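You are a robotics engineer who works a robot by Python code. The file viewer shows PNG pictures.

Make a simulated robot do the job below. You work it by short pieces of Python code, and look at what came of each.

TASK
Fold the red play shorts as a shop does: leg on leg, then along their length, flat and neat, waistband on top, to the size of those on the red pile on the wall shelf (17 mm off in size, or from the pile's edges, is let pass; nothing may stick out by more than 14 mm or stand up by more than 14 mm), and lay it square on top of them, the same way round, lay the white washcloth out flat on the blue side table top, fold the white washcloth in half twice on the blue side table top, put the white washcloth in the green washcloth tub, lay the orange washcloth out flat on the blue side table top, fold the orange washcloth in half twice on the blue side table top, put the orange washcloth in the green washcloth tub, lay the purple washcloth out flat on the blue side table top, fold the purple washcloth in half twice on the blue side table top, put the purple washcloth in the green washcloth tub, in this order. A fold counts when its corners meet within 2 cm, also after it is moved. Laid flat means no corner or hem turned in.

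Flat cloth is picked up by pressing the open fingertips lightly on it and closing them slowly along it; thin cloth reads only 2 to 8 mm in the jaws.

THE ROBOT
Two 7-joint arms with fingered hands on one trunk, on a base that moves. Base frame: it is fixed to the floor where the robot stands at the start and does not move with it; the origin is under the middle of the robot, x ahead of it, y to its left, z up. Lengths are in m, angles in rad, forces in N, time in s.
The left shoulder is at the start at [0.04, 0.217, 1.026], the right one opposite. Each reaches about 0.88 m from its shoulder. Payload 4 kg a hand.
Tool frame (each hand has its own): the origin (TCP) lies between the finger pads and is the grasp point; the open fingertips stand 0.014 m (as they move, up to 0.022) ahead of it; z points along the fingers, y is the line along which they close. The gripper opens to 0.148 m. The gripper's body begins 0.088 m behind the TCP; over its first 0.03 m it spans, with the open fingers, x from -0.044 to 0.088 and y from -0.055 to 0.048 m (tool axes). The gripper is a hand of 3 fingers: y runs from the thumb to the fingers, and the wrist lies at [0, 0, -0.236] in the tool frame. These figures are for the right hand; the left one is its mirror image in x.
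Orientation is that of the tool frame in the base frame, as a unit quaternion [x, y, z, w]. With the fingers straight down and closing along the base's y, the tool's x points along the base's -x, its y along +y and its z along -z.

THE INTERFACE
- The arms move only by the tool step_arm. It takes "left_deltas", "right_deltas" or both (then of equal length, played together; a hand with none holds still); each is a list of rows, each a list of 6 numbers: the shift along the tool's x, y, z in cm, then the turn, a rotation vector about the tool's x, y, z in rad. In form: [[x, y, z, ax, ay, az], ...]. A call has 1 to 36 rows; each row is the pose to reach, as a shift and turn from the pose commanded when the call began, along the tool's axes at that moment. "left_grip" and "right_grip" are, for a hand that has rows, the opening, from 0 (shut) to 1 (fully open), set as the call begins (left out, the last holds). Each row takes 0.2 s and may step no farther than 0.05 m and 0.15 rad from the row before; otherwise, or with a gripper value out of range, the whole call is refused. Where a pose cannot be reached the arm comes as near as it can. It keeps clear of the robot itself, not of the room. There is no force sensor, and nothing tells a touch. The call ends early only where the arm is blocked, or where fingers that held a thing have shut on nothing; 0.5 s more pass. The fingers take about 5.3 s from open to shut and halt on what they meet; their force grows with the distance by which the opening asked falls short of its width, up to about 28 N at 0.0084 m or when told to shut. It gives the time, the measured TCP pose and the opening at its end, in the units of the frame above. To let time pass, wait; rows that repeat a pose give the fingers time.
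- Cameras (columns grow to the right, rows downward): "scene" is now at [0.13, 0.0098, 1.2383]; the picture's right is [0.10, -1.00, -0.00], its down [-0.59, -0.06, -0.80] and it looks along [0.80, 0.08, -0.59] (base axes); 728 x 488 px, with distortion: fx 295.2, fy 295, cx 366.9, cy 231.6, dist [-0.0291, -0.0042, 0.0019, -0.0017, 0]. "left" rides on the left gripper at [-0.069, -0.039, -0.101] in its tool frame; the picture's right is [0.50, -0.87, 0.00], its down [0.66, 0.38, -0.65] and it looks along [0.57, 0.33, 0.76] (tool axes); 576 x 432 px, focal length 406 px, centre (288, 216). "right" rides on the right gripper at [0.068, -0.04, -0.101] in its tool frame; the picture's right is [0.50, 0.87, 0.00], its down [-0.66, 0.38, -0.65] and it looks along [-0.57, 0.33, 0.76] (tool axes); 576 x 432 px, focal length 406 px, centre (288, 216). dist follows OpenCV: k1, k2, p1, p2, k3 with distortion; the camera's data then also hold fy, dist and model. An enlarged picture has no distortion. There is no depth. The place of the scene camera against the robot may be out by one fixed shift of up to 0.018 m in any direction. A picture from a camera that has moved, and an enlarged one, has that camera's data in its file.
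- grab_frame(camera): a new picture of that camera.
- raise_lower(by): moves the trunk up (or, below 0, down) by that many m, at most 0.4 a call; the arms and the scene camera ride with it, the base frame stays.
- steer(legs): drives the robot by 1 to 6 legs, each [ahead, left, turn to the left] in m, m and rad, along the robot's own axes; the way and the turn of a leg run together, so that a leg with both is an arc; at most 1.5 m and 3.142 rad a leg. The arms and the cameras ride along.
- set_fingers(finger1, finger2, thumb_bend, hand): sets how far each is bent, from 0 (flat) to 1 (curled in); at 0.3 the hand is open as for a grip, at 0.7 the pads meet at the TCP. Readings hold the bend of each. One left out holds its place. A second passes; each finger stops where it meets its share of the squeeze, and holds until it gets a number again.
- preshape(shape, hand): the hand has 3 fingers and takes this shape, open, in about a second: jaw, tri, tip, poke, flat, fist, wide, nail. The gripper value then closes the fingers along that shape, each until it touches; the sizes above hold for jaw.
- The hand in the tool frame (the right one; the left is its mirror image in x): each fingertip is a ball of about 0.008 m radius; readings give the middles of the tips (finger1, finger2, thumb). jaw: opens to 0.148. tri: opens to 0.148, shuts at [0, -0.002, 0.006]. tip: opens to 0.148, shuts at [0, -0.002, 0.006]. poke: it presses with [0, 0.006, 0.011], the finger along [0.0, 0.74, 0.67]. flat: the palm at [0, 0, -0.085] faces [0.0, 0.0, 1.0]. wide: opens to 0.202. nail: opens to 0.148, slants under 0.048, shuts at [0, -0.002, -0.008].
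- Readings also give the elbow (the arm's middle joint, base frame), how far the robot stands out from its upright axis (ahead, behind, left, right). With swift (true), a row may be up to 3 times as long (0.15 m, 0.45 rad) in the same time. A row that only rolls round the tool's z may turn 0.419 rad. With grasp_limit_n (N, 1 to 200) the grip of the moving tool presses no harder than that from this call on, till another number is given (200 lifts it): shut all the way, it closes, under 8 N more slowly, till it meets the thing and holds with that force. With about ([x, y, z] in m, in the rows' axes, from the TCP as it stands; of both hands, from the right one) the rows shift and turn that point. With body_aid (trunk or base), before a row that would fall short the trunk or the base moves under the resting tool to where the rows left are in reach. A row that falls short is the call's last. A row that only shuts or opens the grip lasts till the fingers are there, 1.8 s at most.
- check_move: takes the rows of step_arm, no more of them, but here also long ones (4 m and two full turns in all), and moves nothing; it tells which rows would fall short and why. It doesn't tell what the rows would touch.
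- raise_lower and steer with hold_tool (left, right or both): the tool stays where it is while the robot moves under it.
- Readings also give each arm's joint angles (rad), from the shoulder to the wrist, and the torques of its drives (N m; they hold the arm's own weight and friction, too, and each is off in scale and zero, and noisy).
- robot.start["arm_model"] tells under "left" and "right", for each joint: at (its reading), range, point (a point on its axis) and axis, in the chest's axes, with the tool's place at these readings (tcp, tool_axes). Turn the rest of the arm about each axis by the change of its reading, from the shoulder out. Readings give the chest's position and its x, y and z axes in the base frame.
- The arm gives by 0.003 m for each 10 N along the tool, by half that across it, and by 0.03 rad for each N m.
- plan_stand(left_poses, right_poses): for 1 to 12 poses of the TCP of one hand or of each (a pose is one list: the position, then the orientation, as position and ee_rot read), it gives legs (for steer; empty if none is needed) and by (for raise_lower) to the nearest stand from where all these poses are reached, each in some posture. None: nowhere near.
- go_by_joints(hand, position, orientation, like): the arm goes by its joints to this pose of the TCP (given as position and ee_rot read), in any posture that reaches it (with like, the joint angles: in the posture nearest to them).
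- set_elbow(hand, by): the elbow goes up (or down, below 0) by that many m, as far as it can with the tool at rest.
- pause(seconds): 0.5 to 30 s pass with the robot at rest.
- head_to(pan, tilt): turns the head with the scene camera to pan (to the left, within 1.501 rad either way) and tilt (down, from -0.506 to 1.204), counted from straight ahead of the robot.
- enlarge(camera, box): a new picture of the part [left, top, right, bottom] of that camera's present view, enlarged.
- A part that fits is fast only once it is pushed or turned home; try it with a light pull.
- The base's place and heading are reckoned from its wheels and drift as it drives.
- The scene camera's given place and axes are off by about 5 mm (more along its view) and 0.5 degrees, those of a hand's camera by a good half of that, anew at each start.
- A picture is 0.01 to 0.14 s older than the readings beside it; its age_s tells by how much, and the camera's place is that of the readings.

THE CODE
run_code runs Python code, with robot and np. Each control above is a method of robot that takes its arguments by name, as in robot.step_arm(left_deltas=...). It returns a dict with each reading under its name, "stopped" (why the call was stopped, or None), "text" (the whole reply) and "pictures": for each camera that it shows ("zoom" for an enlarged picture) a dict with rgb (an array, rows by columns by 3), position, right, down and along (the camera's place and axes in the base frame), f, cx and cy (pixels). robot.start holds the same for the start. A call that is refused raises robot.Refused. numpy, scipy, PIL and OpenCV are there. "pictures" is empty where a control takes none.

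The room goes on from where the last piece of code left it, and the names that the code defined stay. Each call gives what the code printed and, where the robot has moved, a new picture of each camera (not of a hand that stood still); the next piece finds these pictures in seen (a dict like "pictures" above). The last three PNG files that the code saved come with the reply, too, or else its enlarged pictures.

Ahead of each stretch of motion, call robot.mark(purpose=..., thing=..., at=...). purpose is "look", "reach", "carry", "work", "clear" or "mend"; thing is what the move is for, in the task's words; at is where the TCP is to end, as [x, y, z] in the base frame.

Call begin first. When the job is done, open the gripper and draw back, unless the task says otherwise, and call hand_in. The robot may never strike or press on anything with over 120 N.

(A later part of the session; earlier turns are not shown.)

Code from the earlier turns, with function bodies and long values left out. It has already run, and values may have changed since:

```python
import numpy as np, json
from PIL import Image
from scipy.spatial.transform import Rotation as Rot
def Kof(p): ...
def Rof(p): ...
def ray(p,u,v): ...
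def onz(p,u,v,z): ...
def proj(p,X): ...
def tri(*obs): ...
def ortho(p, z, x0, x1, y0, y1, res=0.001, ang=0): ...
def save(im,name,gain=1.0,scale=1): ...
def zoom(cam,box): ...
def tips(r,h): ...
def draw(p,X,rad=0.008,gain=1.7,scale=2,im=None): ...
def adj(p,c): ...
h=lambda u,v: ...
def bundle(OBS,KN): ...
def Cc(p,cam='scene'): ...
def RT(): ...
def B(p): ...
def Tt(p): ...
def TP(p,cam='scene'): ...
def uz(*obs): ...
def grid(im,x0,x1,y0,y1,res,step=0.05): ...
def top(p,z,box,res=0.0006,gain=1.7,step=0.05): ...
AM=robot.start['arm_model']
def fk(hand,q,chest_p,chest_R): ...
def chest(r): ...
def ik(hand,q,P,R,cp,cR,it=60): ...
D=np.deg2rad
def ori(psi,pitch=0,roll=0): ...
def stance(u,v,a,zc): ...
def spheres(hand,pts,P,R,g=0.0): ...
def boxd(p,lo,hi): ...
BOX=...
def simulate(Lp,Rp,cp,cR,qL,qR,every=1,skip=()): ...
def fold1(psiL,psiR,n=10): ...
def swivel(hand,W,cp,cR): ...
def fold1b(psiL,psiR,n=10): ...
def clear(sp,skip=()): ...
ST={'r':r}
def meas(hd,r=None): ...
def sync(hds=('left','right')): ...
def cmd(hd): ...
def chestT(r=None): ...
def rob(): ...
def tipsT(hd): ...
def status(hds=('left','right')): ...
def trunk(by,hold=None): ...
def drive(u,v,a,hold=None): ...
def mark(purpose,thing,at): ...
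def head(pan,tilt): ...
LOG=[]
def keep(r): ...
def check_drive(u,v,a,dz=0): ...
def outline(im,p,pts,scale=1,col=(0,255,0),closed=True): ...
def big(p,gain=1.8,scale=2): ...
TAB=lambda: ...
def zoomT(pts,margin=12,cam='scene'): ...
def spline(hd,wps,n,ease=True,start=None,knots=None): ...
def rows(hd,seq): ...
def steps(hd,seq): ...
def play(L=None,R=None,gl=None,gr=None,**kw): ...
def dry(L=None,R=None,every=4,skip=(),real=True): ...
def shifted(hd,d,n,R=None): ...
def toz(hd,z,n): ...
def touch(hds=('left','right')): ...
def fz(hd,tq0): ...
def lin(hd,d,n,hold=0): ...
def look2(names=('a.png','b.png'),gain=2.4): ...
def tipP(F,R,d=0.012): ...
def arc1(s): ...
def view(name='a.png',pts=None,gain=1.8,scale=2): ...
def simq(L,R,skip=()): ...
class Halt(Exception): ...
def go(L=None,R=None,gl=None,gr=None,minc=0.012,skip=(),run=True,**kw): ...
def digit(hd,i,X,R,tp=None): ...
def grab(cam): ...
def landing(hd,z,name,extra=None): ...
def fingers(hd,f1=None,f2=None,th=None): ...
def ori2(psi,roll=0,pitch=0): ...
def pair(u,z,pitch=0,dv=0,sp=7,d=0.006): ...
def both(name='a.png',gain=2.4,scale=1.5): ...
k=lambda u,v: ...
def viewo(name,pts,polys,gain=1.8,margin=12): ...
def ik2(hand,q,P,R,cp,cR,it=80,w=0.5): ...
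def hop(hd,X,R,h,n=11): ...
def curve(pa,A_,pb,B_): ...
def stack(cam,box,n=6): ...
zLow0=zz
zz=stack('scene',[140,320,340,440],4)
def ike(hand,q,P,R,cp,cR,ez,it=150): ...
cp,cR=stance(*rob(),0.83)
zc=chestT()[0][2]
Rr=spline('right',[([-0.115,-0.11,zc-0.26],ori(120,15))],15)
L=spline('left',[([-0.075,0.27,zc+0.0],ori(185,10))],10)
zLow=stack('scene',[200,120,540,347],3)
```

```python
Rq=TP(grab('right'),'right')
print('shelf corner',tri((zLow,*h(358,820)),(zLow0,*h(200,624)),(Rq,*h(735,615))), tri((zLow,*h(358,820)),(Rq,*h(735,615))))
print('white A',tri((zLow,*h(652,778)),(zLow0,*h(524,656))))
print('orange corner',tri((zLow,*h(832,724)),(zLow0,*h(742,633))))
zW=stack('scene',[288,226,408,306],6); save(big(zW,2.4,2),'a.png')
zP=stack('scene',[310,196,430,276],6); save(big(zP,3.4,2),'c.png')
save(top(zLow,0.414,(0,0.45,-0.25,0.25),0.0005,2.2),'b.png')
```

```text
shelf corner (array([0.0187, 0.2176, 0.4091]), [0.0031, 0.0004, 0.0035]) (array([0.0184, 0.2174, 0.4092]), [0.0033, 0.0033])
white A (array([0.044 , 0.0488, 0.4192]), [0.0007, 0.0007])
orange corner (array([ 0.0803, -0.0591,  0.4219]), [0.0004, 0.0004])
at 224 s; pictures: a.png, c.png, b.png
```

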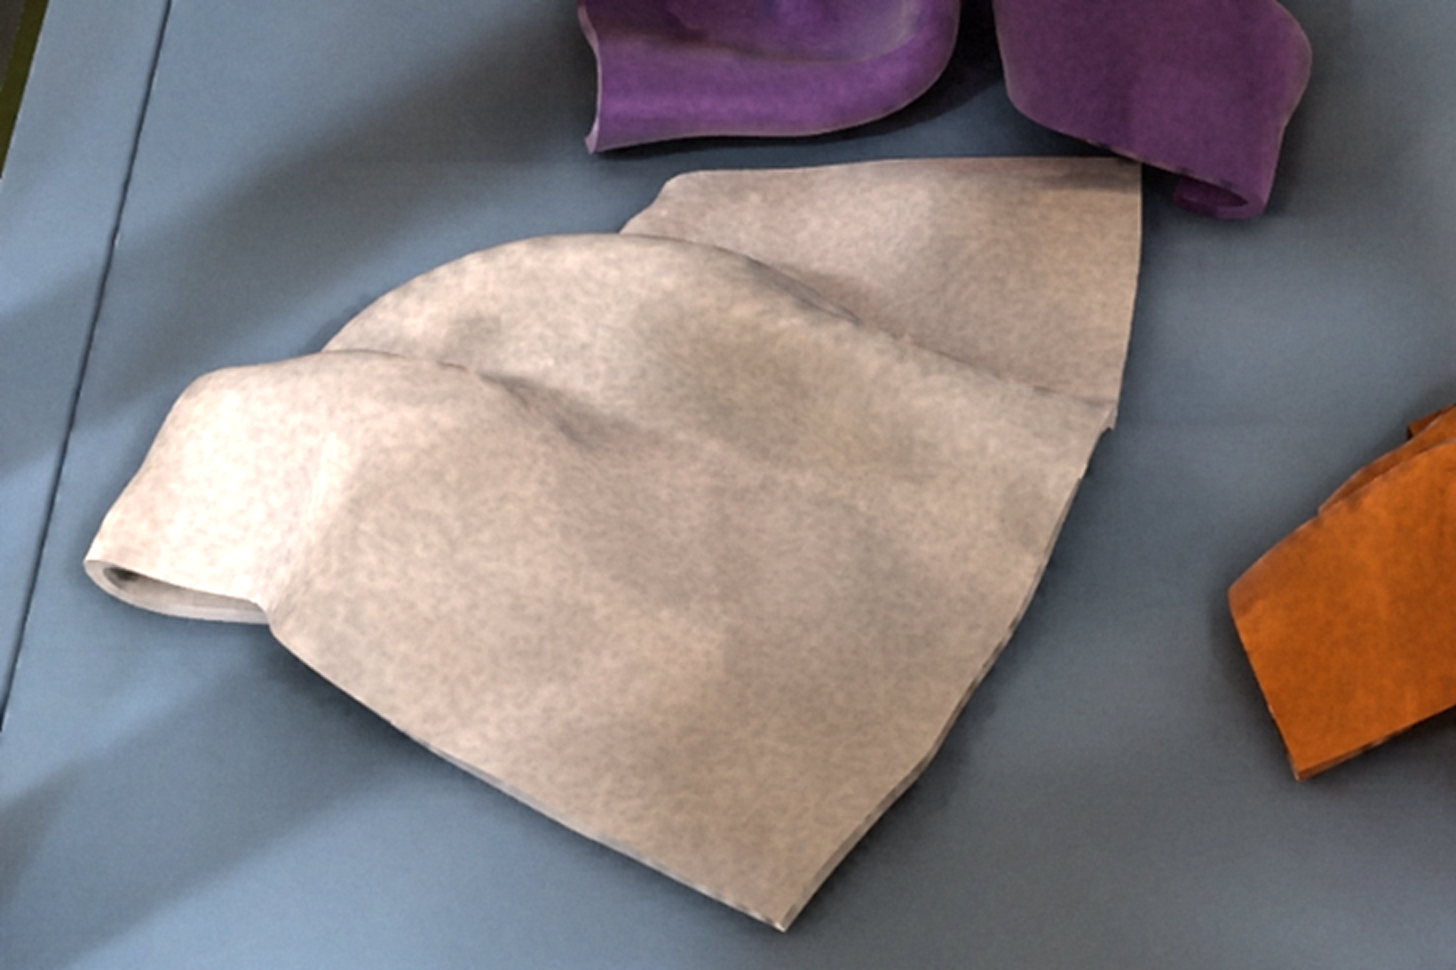

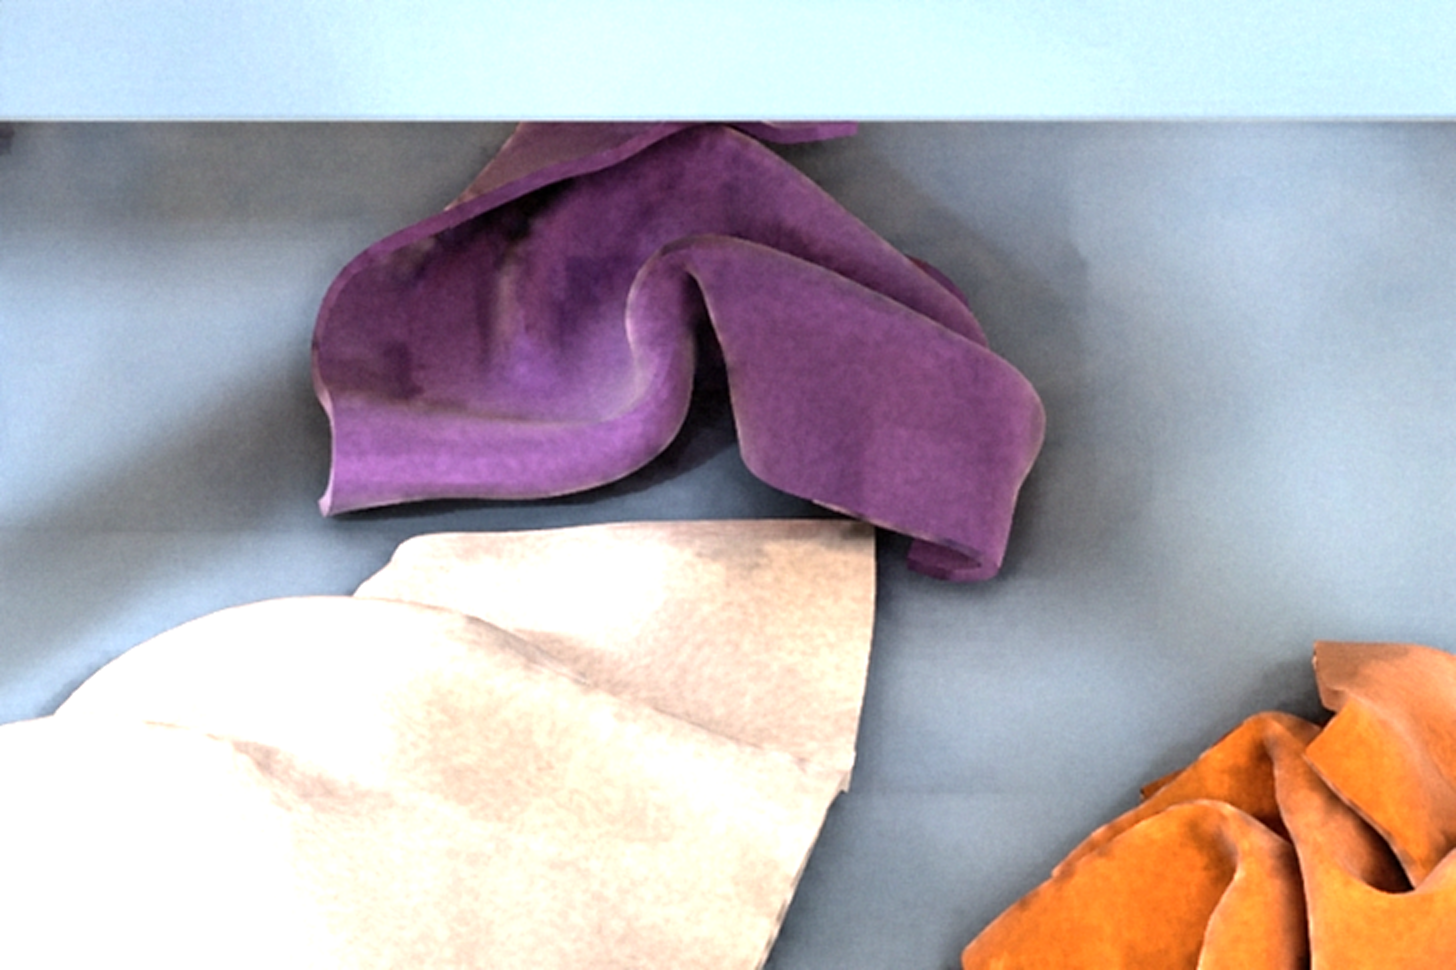

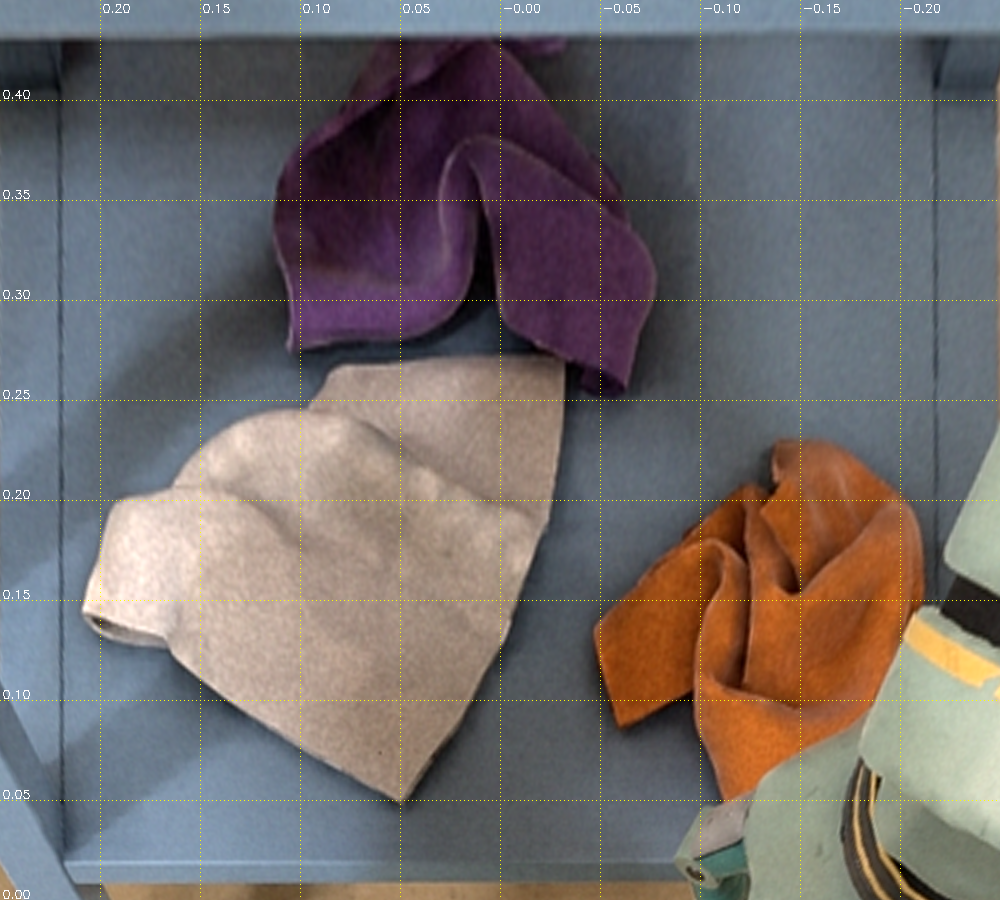

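```python
e=lambda deg:np.array([np.cos(D(deg)),np.sin(D(deg)),0.])
A=np.array([0.045,0.049,0]); Pg=A+0.018*e(55)+0.0095*e(-35)+[0,0,0.43]; Rg=ori(145); print(Pg)
cp,cR=chestT(); q0=ST['r']['right_joint angles']
for P in ([-0.045,0.03,0.465],Pg+[0,0,0.02],Pg):
  for ez in(0.80,0.76,0.72,0.68):
    q,er,pts=ike('right',q0,np.array(P),Rg,cp,cR,ez); print(np.round(q,2),'%.4f'%er,np.round(pts[3],2),clear(spheres('right',pts,np.array(P),Rg)))
Rr=spline('right',[([-0.075,-0.02,0.485],ori(135,6)),(Pg+[0,0,0.025],Rg)],14)
q=np.array(q0)
for P,R in Rr[1::2]:
    q,er,pts=ik('right',q,P,R,cp,cR); print(np.round(P,3),np.round(q,2),np.round(pts[3],2),clear(spheres('right',pts,P,R)))
for l in LOG[-400:]:
    if l.get('right_shape')=='fingers' and 'right_bend' in l: last=l
print([ (l['time'],l.get('left_bend'),l.get('right_bend')) for l in LOG if 'fingers' in (l.get('left_shape'),l.get('right_shape'))][:14])
```

```text
[0.0631 0.0583 0.43  ]
[ 1.5   0.18 -1.92  1.71 -2.11  1.44  1.77] 0.0000 [-0.08 -0.23  0.8 ] (0.008, 'top', 7)
[ 1.38  0.21 -1.75  1.71 -2.29  1.65  1.65] 0.0000 [-0.08 -0.24  0.76] (0.013, 'top', 12)
[ 1.25  0.23 -1.58  1.71 -2.48  1.86  1.52] 0.0000 [-0.09 -0.24  0.72] (0.013, 'top', 12)
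[ 1.12  0.22 -1.4   1.71 -2.71  2.09  1.34] 0.0001 [-0.11 -0.24  0.68] (0.013, 'top', 12)
[ 1.51 -0.02 -2.04  1.11 -1.78  1.33  1.35] 0.0000 [-0.08 -0.16  0.8 ] (-0.034, 'top', 7)
[ 1.38  0.02 -1.77  1.11 -2.11  1.56  1.27] 0.0000 [-0.08 -0.17  0.76] (-0.023, 'top', 7)
[ 1.25  0.03 -1.5   1.11 -2.44  1.79  1.14] 0.0000 [-0.09 -0.17  0.72] (-0.0, 'top', 7)
[ 1.1  -0.   -1.21  1.11 -2.82  2.03  0.94] 0.0000 [-0.11 -0.16  0.68] (0.011, 'top', 12)
[ 1.52 -0.07 -2.16  1.07 -1.64  1.22  1.35] 0.0000 [-0.08 -0.14  0.8 ] (-0.032, 'top', 7)
[ 1.39 -0.   -1.87  1.07 -2.01  1.45  1.3 ] 0.0000 [-0.08 -0.16  0.76] (-0.017, 'top', 7)
[ 1.25  0.02 -1.58  1.07 -2.35  1.68  1.18] 0.0000 [-0.09 -0.17  0.72] (0.006, 'top', 7)
[ 1.11 -0.   -1.29  1.07 -2.72  1.92  1.  ] 0.0000 [-0.11 -0.16  0.68] (0.031, 'top', 12)
[-0.112 -0.092  0.553] [ 1.46  0.58 -1.66  2.42 -2.62  1.95  2.22] [-0.12 -0.37  0.8 ] (0.083, 'top', 7)
[-0.099 -0.057  0.515] [ 1.39  0.48 -1.7   2.26 -2.6   1.87  2.11] [-0.11 -0.33  0.77] (0.061, 'top', 6)
[-0.079 -0.026  0.488] [ 1.36  0.39 -1.71  2.07 -2.52  1.8   1.97] [-0.1  -0.3   0.76] (0.044, 'top', 5)
[-0.053  0.001  0.474] [ 1.35  0.31 -1.71  1.88 -2.45  1.74  1.83] [-0.09 -0.27  0.75] (0.029, 'top', 12)
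[-0.014  0.026  0.463] [ 1.34  0.22 -1.7   1.64 -2.36  1.68  1.65] [-0.09 -0.24  0.75] (0.005, 'top', 12)
[0.035 0.049 0.456] [ 1.35  0.1  -1.69  1.32 -2.26  1.64  1.4 ] [-0.08 -0.2   0.75] (-0.01, 'top', 7)
[0.063 0.058 0.455] [ 1.35  0.03 -1.69  1.11 -2.2   1.63  1.24] [-0.08 -0.17  0.75] (-0.02, 'top', 7)
[(88.9, [0.68, 0.68, 0.45], [0.51, 0.51, 0.51]), (90.1, [0.68, 0.68, 0.45], [0.68, 0.68, 0.45]), (92.4, [0.68, 0.68, 0.45], [0.68, 0.68, 0.45]), (94.1, [0.69, 0.68, 0.45], [0.69, 0.68, 0.45]), (95.0, [0.69, 0.68, 0.52], [0.69, 0.68, 0.45]), (95.9, [0.69, 0.68, 0.53], [0.69, 0.68, 0.57]), (97.0, [0.69, 0.68, 0.61], [0.69, 0.68, 0.57]), (97.9, [0.69, 0.68, 0.61], [0.7, 0.69, 0.69]), (98.8, [0.69, 0.69, 0.69], [0.7, 0.69, 0.69]), (100.9, [0.69, 0.68, 0.7], [0.69, 0.69, 0.69]), (104.5, [0.69, 0.68, 0.7], [0.69, 0.69, 0.69]), (110.0, [0.69, 0.68, 0.7], [0.69, 0.69, 0.69]), (111.7, [0.69, 0.68, 0.7], [0.69, 0.69, 0.69]), (117.8, [0.69, 0.68, 0.7], [0.69, 0.69, 0.69])]
at 224 s; pictures: none, as the robot has not moved
```

```python
def yawed(a,R): return Rot.from_euler('z',D(a)).as_matrix()@R
def fmid(X,R,gap):
    """TCP pose that puts the middle of the two fingers' balls at X"""
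    r=gap/2+0.008; return (np.array(X,float)-R@np.array([0,r/2,0.006]),R)
Rw=yawed(10,ori(180,36))
F0=np.array([0.086,0.058,0.4255])
w=[fmid([-0.03,0.01,0.485],yawed(5,ori(155,28)),0.036),fmid(F0+[-0.004,0,0.02],Rw,0.036),fmid(F0,Rw,0.036)]
Rr=spline('right',w,17,knots=[0.42,0.8,1])
dry(R=Rr,every=3)
```

```text
right rows 17 max step (np.float64(0.0289), 0.115)
0  | l e0.000 q4 2.02 q6 1.99 q7 0.53 elb [-0.26  0.5   1.01] (0.139, 'top', 15) | r e0.000 q4 2.48 q6 1.98 q7 2.23 elb [-0.12 -0.38  0.81] (0.092, 'top', 7) | arms 0.302 (16, 12)
3  | l e0.000 q4 2.02 q6 1.99 q7 0.53 elb [-0.26  0.5   1.01] (0.139, 'top', 15) | r e0.000 q4 2.31 q6 1.89 q7 2.06 elb [-0.09 -0.31  0.8 ] (0.052, 'top', 5) | arms 0.261 (17, 12)
6  | l e0.000 q4 2.02 q6 1.99 q7 0.53 elb [-0.26  0.5   1.01] (0.139, 'top', 15) | r e0.000 q4 2.11 q6 1.70 q7 1.86 elb [-0.08 -0.27  0.8 ] (0.024, 'top', 4) | arms 0.235 (17, 12)
9  | l e0.000 q4 2.02 q6 1.99 q7 0.53 elb [-0.26  0.5   1.01] (0.139, 'top', 15) | r e0.000 q4 1.83 q6 1.48 q7 1.60 elb [-0.08 -0.23  0.79] (0.017, 'top', 4) | arms 0.219 (17, 12)
12  | l e0.000 q4 2.02 q6 1.99 q7 0.53 elb [-0.26  0.5   1.01] (0.139, 'top', 15) | r e0.000 q4 1.63 q6 1.28 q7 1.38 elb [-0.08 -0.21  0.78] (0.014, 'top', 7) | arms 0.229 (17, 12)
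15  | l e0.000 q4 2.02 q6 1.99 q7 0.53 elb [-0.26  0.5   1.01] (0.139, 'top', 15) | r e0.000 q4 1.58 q6 1.25 q7 1.39 elb [-0.08 -0.21  0.77] (0.017, 'top', 6) | arms 0.242 (17, 12)
16  | l e0.000 q4 2.02 q6 1.99 q7 0.53 elb [-0.26  0.5   1.01] (0.139, 'top', 15) | r e0.000 q4 1.57 q6 1.25 q7 1.39 elb [-0.08 -0.21  0.77] (0.018, 'top', 6) | arms 0.243 (17, 12)
every row is in reach
right fingertips at the last pose, as now bent (base frame): [[0.482, 0.078, 0.425], [0.484, 0.118, 0.425], [0.511, 0.097, 0.445]]
at 224 s; pictures: scene
```

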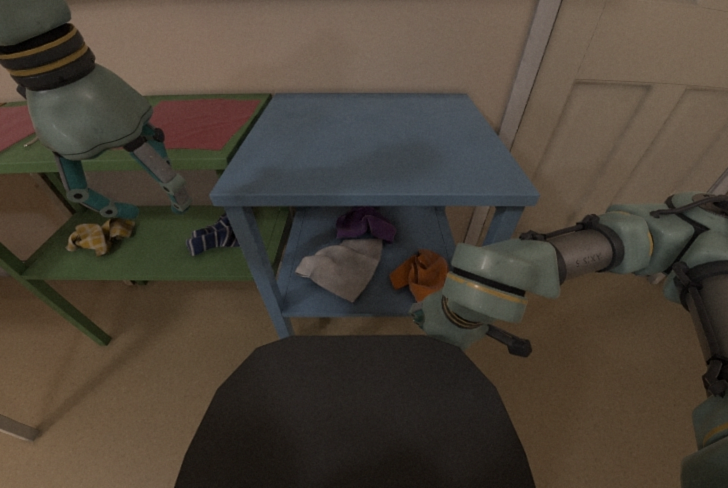

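```python
p0=TP(grab('scene')); _,_,pts,axs=fk('right',ST['r']['right_joint angles'],*chestT())
zz=TP(zoom('scene',[420,150,728,356])); im=big(zz,2.2,2)
for c,rad in spheres('right',pts,*meas('right')):
    d=c-zz['position']; n=d/np.linalg.norm(d); a=np.cross(n,[0,0,1]); a/=np.linalg.norm(a); b=np.cross(n,a)
    im=outline(im,zz,[c+rad*(np.cos(t)*a+np.sin(t)*b) for t in np.linspace(0,6.28,16)],2)
Image.fromarray(im).save('a.png'); print(pts[3],axs[3])
```

```text
[-0.126  -0.3841  0.8122] [0.1027 0.0522 0.9933]
at 224 s; pictures: a.png
```

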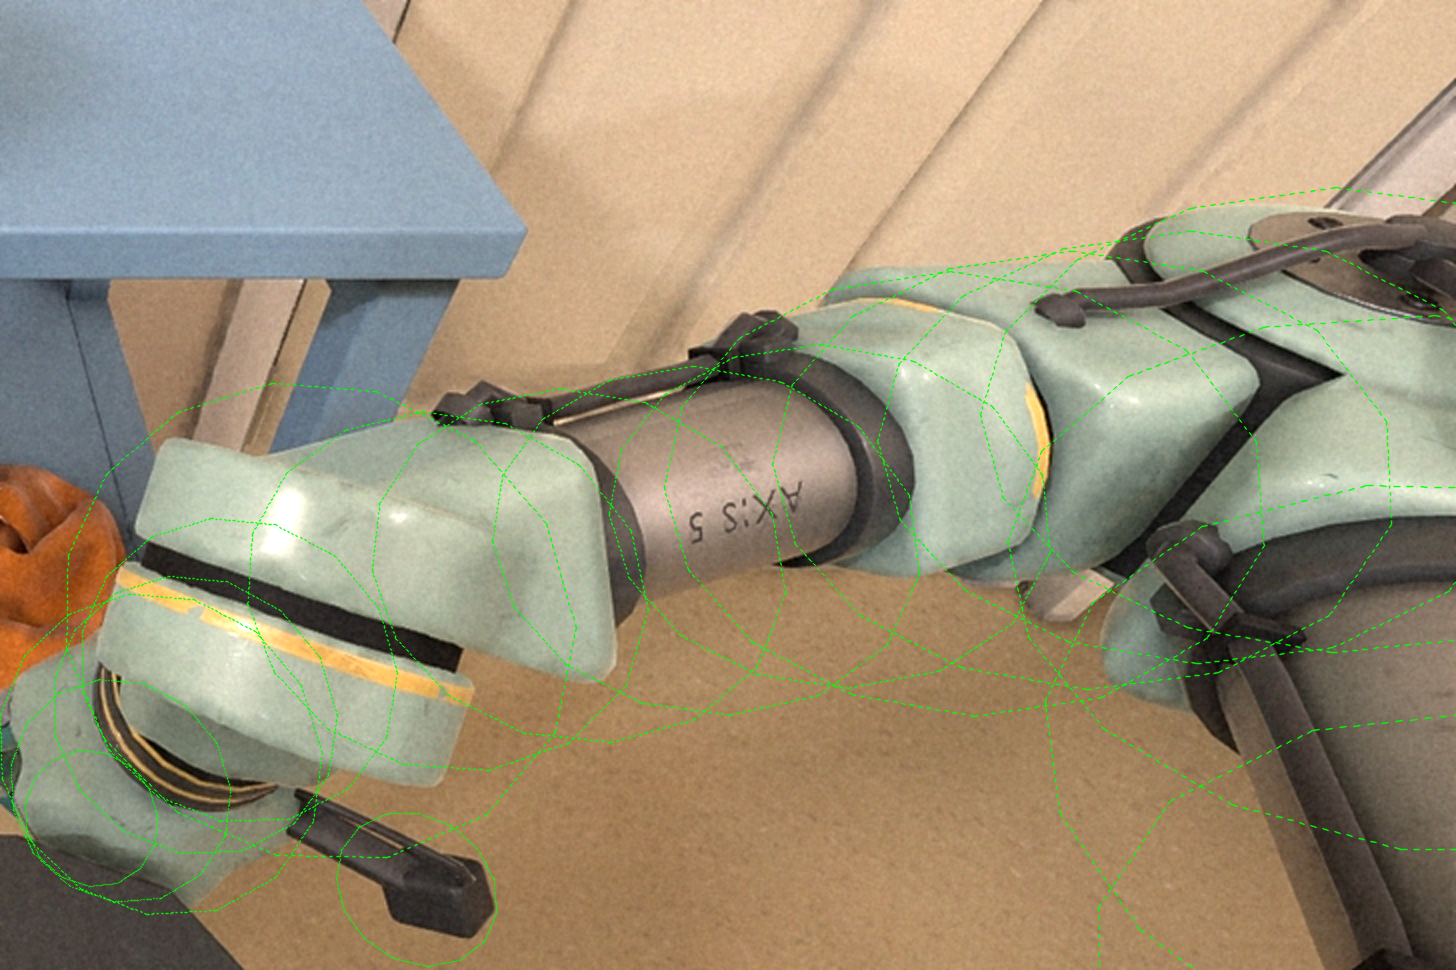

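```python
m=AM['right']; print(np.round(m['point'],3)); 
_,_,pts,axs=fk('right',ST['r']['right_joint angles'],*chestT())
for i,j in((2,3),(4,3),(4,5),(2,1)):
    d=pts[j]-pts[i]; print(i,j,'off axis',np.round(np.linalg.norm(d-axs[i]*(d@axs[i])),4),'along',np.round(d@axs[i],3))
def spheres(hand,pts,P,R,g=0.0):
    sx=1 if hand=='right' else -1; out=[]
    up=pts[2]-pts[1]; up/=np.linalg.norm(up); Eu=pts[1]+up*((pts[3]-pts[1])@up)
    fa=pts[4]-pts[5]; fa/=np.linalg.norm(fa); Ef=pts[5]+fa*((pts[3]-pts[5])@fa)
    for t in np.linspace(0.3,0.85,4): out.append((pts[1]*(1-t)+Eu*t,0.06))
    out.append((pts[3],0.06))
    for t in np.linspace(0.15,1,8): out.append((Ef*(1-t)+pts[5]*t,0.055 if t>0.99 else 0.05 if t<0.35 else 0.042))
    out+= [(P+R@[0,0,-0.19],0.04),(P+R@[0,0,-0.15],0.04),(P+R@[0,0,-0.11],0.05),(P+R@[0,0,-0.06],0.038+g/4),(P+R@[0,0,-0.015],0.025+g/2),(P+R@[sx*0.073,-0.043,-0.108],0.022)]
    return out
im=big(zz,2.2,2)
for c,rad in spheres('right',pts,*meas('right')):
    d=c-zz['position']; n=d/np.linalg.norm(d); a=np.cross(n,[0,0,1]); a/=np.linalg.norm(a); b=np.cross(n,a)
    im=outline(im,zz,[c+rad*(np.cos(t)*a+np.sin(t)*b) for t in np.linspace(0,6.28,16)],2)
Image.fromarray(im).save('a.png')
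for u0 in(-0.4766,-0.52):
    cp,cR=stance(u0,0.022,0.004,0.8335); q=np.array(ST['r']['right_joint angles']); P0,R0,_,_=fk('right',q,cp,cR)
    for P,R in spline('right',w,17,knots=[0.42,0.8,1],start=(P0,R0))[1::3]:
        q,er,pts=ik('right',q,P,R,cp,cR); print(u0,np.round(q,2),np.round(pts[3],3),clear(spheres('right',pts,P,R)))
```

```text
[[ 0.035 -0.146  0.001]
 [ 0.035 -0.216  0.001]
 [ 0.115 -0.285  0.031]
 [ 0.317 -0.423  0.112]
 [ 0.364 -0.35   0.149]
 [ 0.407 -0.174  0.202]
 [ 0.407 -0.174  0.147]]
2 3 off axis 0.03 along 0.256
4 3 off axis 0.0301 along -0.089
4 5 off axis 0.0001 along 0.189
2 1 off axis 0.0001 along -0.11
-0.4766 [ 1.5   0.55 -1.7   2.45 -2.68  1.98  2.2 ] [-0.11  -0.359  0.808] (0.062, 'top', 6)
-0.4766 [ 1.48  0.36 -1.86  2.25 -2.81  1.85  2.  ] [-0.086 -0.296  0.797] (0.023, 'top', 5)
-0.4766 [ 1.49  0.24 -1.97  2.03 -2.83  1.63  1.79] [-0.077 -0.253  0.796] (0.009, 'top', 5)
-0.4766 [ 1.48  0.15 -2.01  1.74 -2.78  1.4   1.52] [-0.074 -0.219  0.788] (-0.003, 'top', 5)
-0.4766 [ 1.45  0.11 -2.06  1.61 -2.8   1.27  1.39] [-0.075 -0.208  0.778] (-0.005, 'top', 5)
-0.4766 [ 1.42  0.11 -2.07  1.58 -2.81  1.25  1.4 ] [-0.076 -0.205  0.767] (-0.003, 'top', 5)
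-0.52 [ 1.5   0.56 -1.7   2.42 -2.66  1.96  2.18] [-0.155 -0.361  0.809] (0.102, 'top', 5)
-0.52 [ 1.48  0.38 -1.82  2.15 -2.76  1.78  1.91] [-0.132 -0.302  0.796] (0.062, 'top', 5)
-0.52 [ 1.46  0.27 -1.9   1.88 -2.78  1.56  1.65] [-0.123 -0.261  0.785] (0.048, 'top', 5)
-0.52 [ 1.43  0.15 -1.93  1.56 -2.72  1.33  1.37] [-0.119 -0.22   0.774] (0.033, 'top', 6)
-0.52 [ 1.4   0.11 -1.97  1.43 -2.72  1.19  1.23] [-0.121 -0.206  0.762] (0.033, 'top', 6)
-0.52 [ 1.37  0.1  -1.97  1.4  -2.73  1.17  1.23] [-0.123 -0.203  0.752] (0.038, 'top', 6)
at 224 s; pictures: a.png
```

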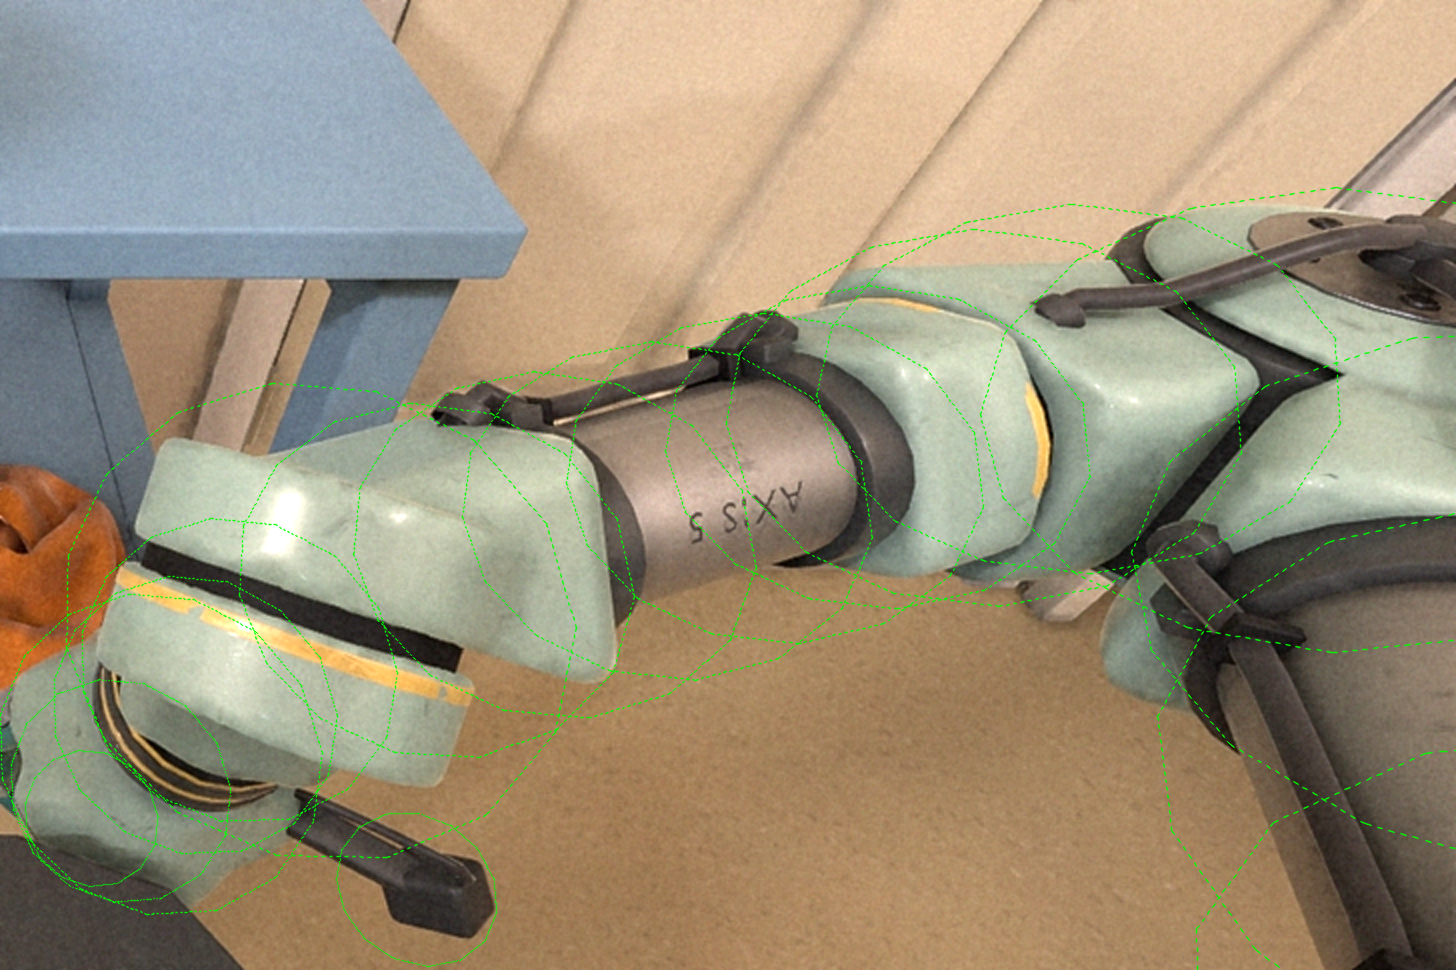

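```python
cp,cR=stance(-0.525,0.022,0.004,0.8335)
for yw in(-15,0,10,25):
  for pit,P in((36,[0.085,0.058,0.435]),(45,[0.0,0.05,0.418])):
    q,er,pts=ike('right',[1.4,0.11,-1.97,1.43,-2.72,1.19,1.23],np.array(P),yawed(yw,ori(180,pit)),cp,cR,0.78); print(yw,pit,np.round(q,2),'%.4f'%er)
mark('reach','white washcloth',[0.087,0.058,0.44])
drive(-0.525,0.022,0.004)
z=viewo('a.png',[[0,0.3,0.35],[0.45,0.3,0.8],[0.45,-0.3,0.8],[0,-0.3,0.3]],[TAB()])
Rw=yawed(5,ori(180,35))
w=[fmid([-0.04,0.01,0.485],yawed(3,ori(155,27)),0.036),fmid(F0+[-0.004,0,0.018],Rw,0.036)]
Rr=spline('right',w,15,knots=[0.5,1])
go(R=Rr,gr=0.036); status(['right'])
landing('right',0.418,'b.png')
```

```text
-15 36 [ 1.46 -0.12 -2.19  1.23 -2.54  1.32  1.61] 0.0001
-15 45 [ 1.47 -0.18 -2.36  1.58 -2.85  1.61  1.98] 0.0000
0 36 [ 1.46 -0.01 -2.15  1.35 -2.63  1.18  1.5 ] 0.0000
0 45 [ 1.47 -0.07 -2.35  1.72 -2.86  1.51  1.89] 0.0668
10 36 [ 1.46  0.06 -2.14  1.41 -2.65  1.06  1.4 ] 0.0000
10 45 [ 1.47  0.01 -2.34  1.79 -2.86  1.42  1.82] 0.1044
25 36 [ 1.46  0.14 -2.13  1.43 -2.6   0.84  1.21] 0.0000
25 45 [ 1.47  0.14 -2.33  1.85 -2.86  1.21  1.72] 0.1364
plan: rows 15 room (0.037, 'top', 6, 'right', 13) arms (0.217, 17, 12, 9) ik 0.0001
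right tcp [0.0896 0.0588 0.4557] err mm [ 0.4  0.2 -0.2] rot 0.006 gap 0.035 bend [0.6, 0.6, 0.61] 
   q [1.447, 0.073, -2.002, 1.408, -2.667, 1.234, 1.293] elb [-0.125 -0.191  0.776] (0.034, 'top', 6)
t 229.2 chest z 0.8321 robot [-0.5305  0.0192  0.008 ] stopped None
at 229 s; pictures: scene, right, left, a.png, b.png
```

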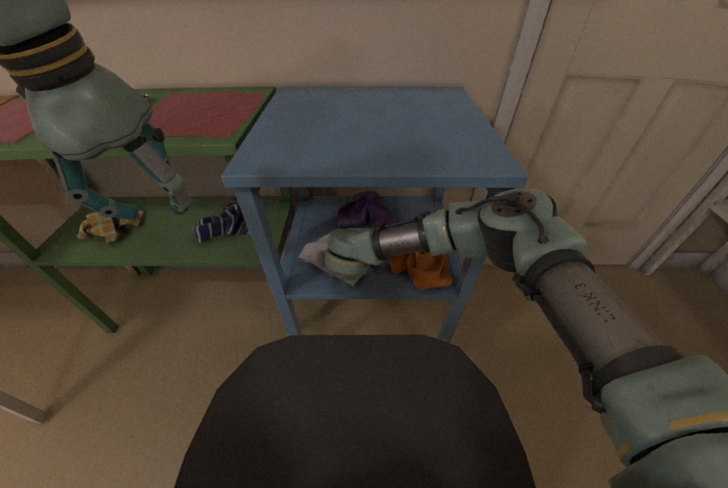

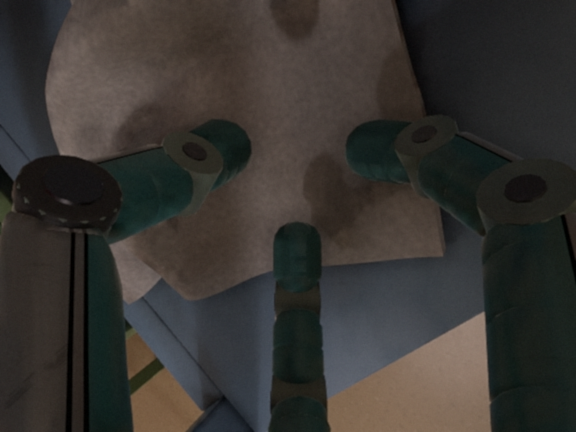

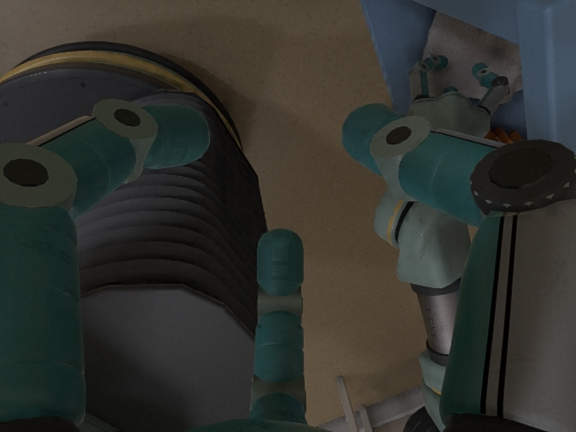

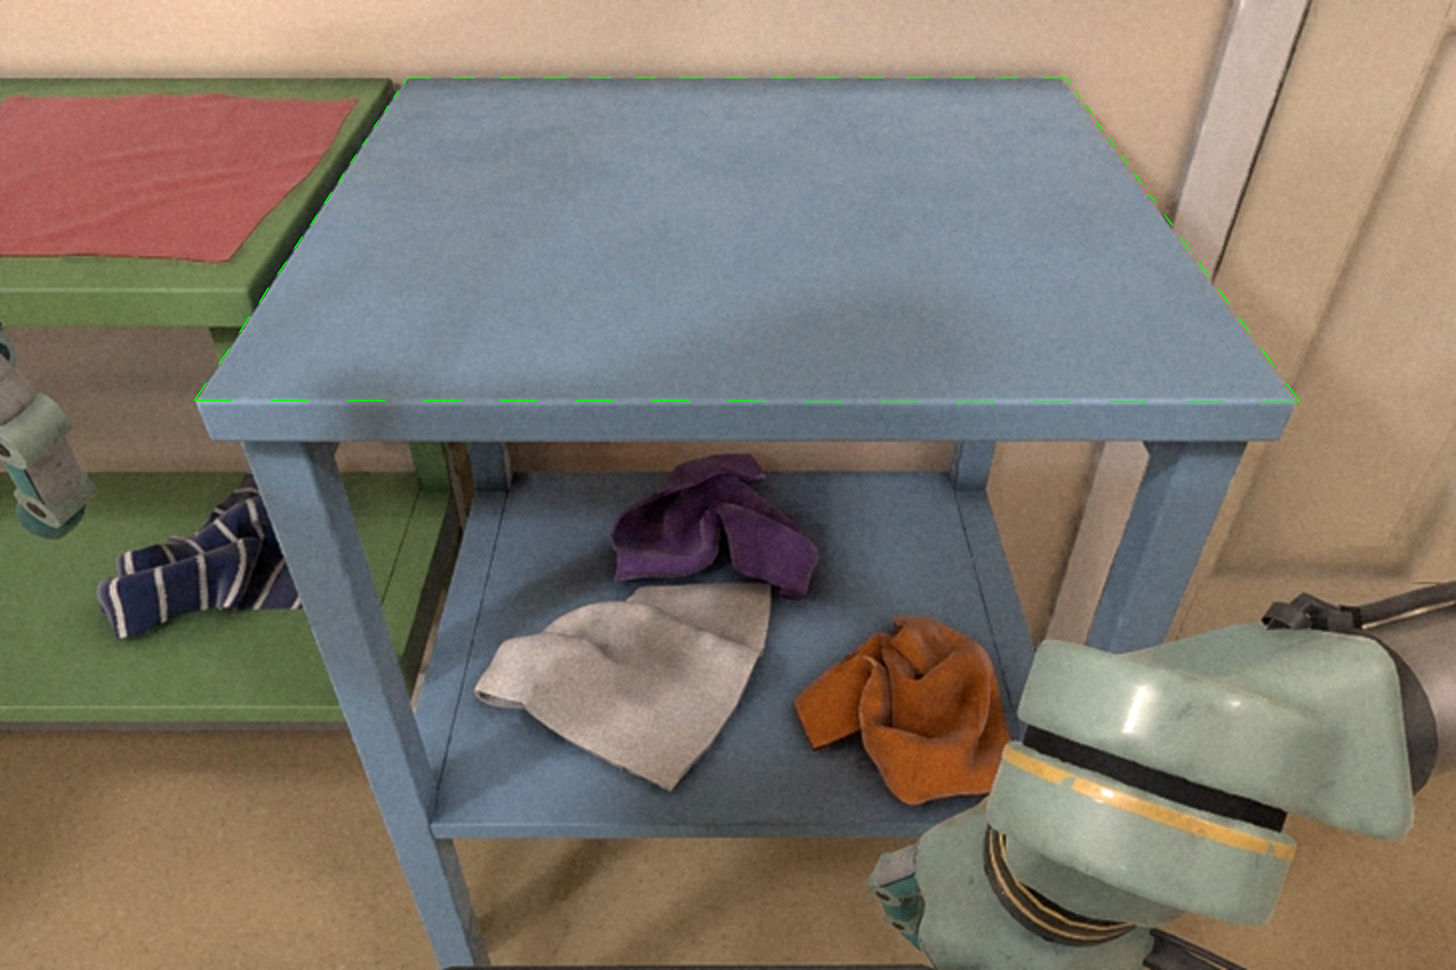

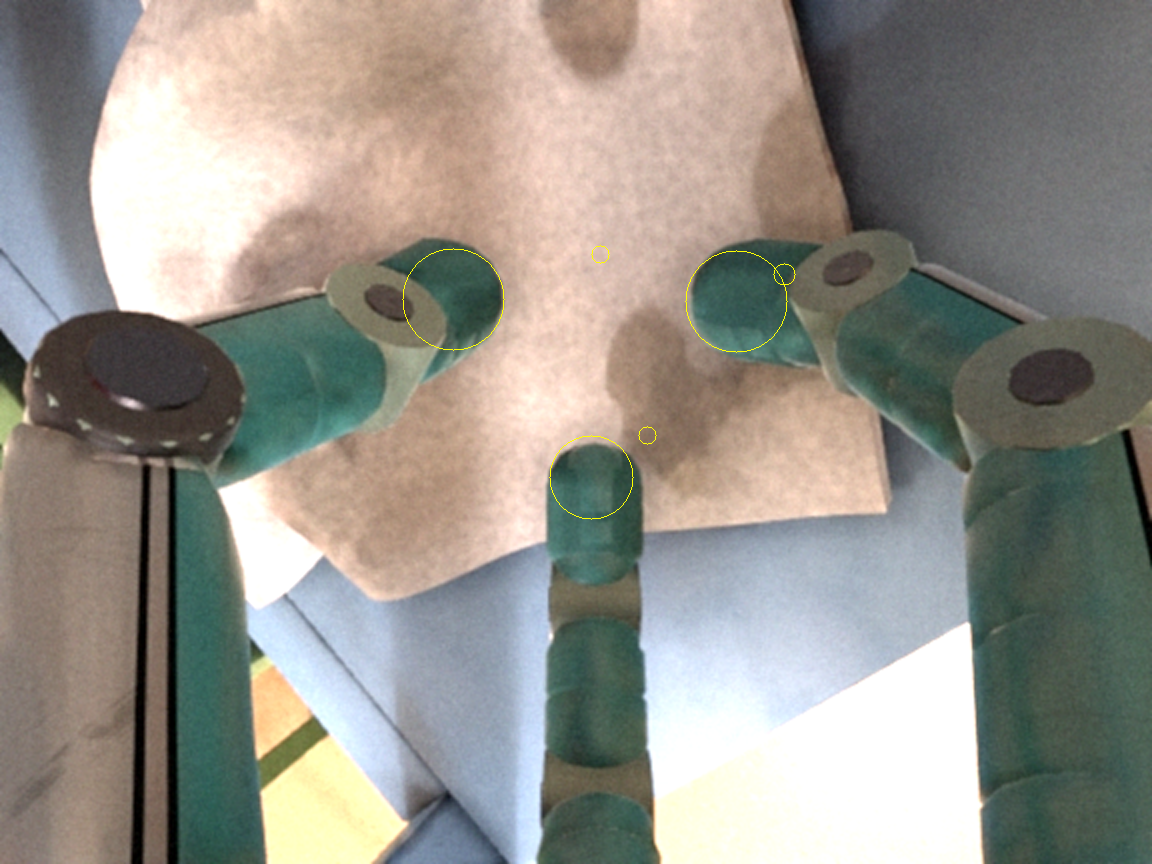

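```python
Rq=TP(grab('right'),'right'); zLow1=z
print('A',tri((Rq,*h(886,513)),(z,*h(670,788))),tri((Rq,*h(886,513)),(zW,*h(784,928))))
print('loop',tri((Rq,*h(380,600)),(z,*h(523,706))))
print(onz(Rq,*h(720,757),0.413),onz(Rq,*h(968,624),0.413))
tq0=np.array(ST['r']['right_joint torques'])
P,R=fmid([0.086,0.058,0.4235],Rw,0.035)
Rr=spline('right',[(P,R)],5,ease=True)
go(R=Rr); touch(['right']); print(fz('right',tq0))
landing('right',0.418,'b.png')
```

```text
A (array([0.0409, 0.0485, 0.4284]), [0.0009, 0.0009]) (array([0.0404, 0.0488, 0.4267]), [0.0014, 0.0014])
loop (array([0.0988, 0.1574, 0.4439]), [0.0043, 0.0043])
[0.0125 0.1315 0.413 ] [0.0119 0.0598 0.413 ]
plan: rows 5 room (0.034, 'top', 6, 'right', 0) arms (0.231, 17, 12, 0) ik 0.0001
  right zc 0.4357 err [-0.   0.4  4.3] rot [ 0.002 -0.001 -0.005] tips z [0.4305 0.4296 0.4503] gap 0.0359 tq [16.77, 0.17, 4.33, -0.94, 0.39]
10.418992232832371
at 231 s; pictures: scene, right, b.png
```

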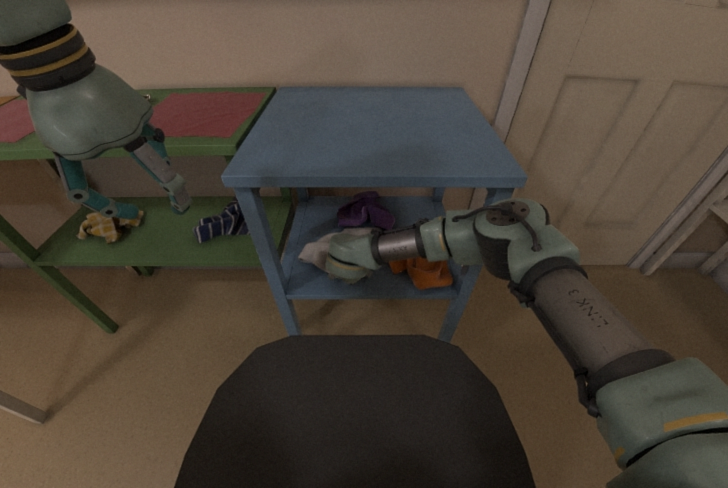

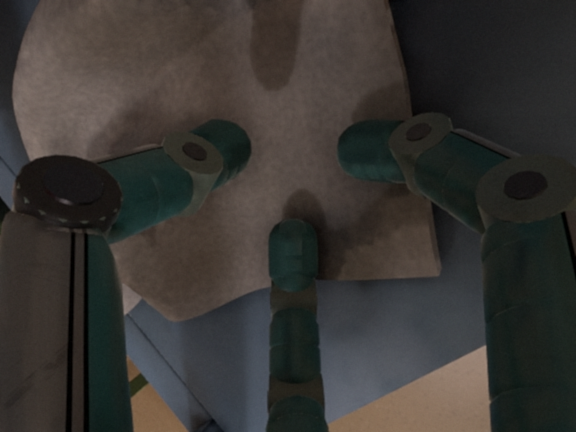

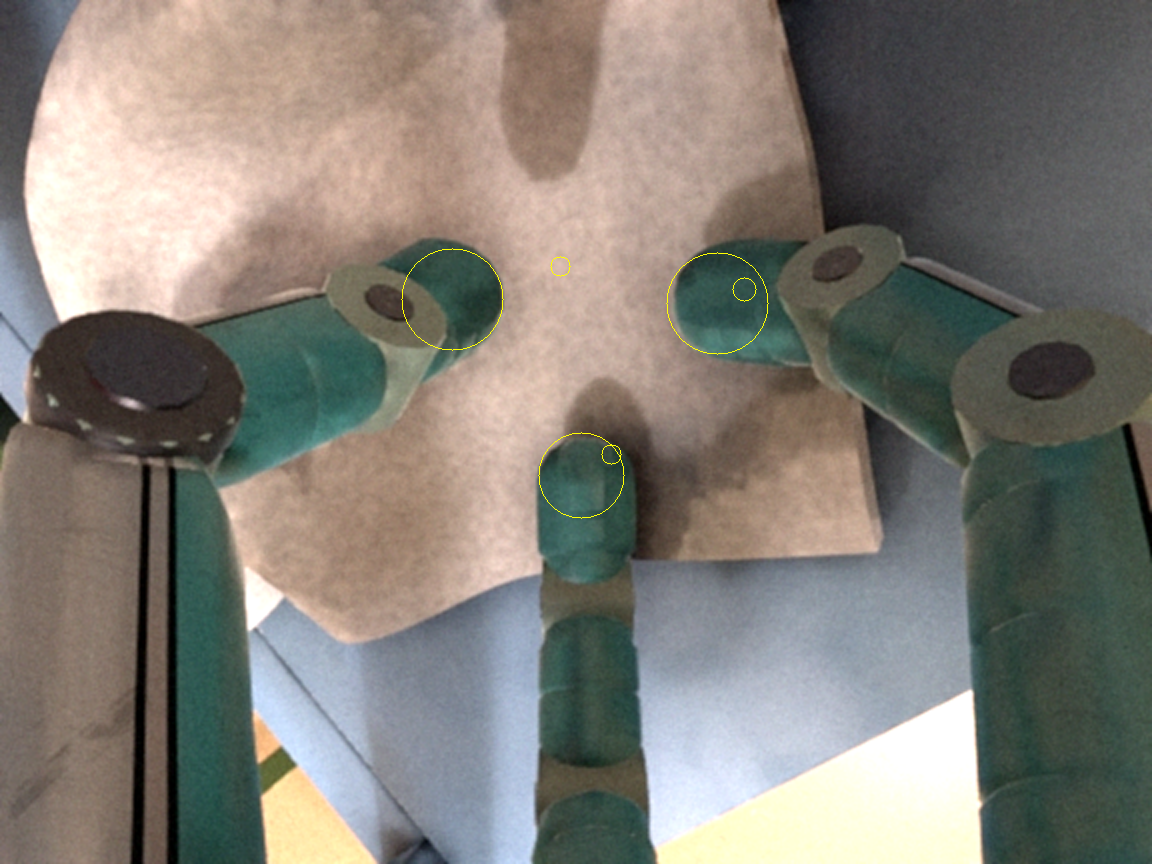

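```python
ZL=0.42; BOX['low']=([0.015,-0.235,0.395],[0.44,0.235,0.42])
mark('work','white washcloth',[0.03,0.056,0.44])
P,R=cmd('right')
Rr=spline('right',[(P+[-0.004,0,0.0042],R),(P+[-0.060,-0.002,0.0042],R),(P+[-0.0625,-0.002,0.017],R)],13,knots=[0.16,0.8,1])
go(R=Rr); touch(['right'])
landing('right',0.424,'b.png')
z=view('a.png',[[-0.05,0.2,0.42],[0.3,0.2,0.42],[0.3,-0.1,0.42],[-0.05,-0.1,0.42]],2.2)
```

```text
plan: rows 13 room (0.04, 'top', 6, 'right', 1) arms (0.223, 17, 12, 12) ik 0.0002
  right zc 0.4527 err [ 0.   0.6 -0.6] rot [ 0.002 -0.001 -0.005] tips z [0.4399 0.4395 0.4624] gap 0.0363 tq [22.32, 0.01, 7.77, 0.37, -0.43]
at 234 s; pictures: scene, right, b.png, a.png
```

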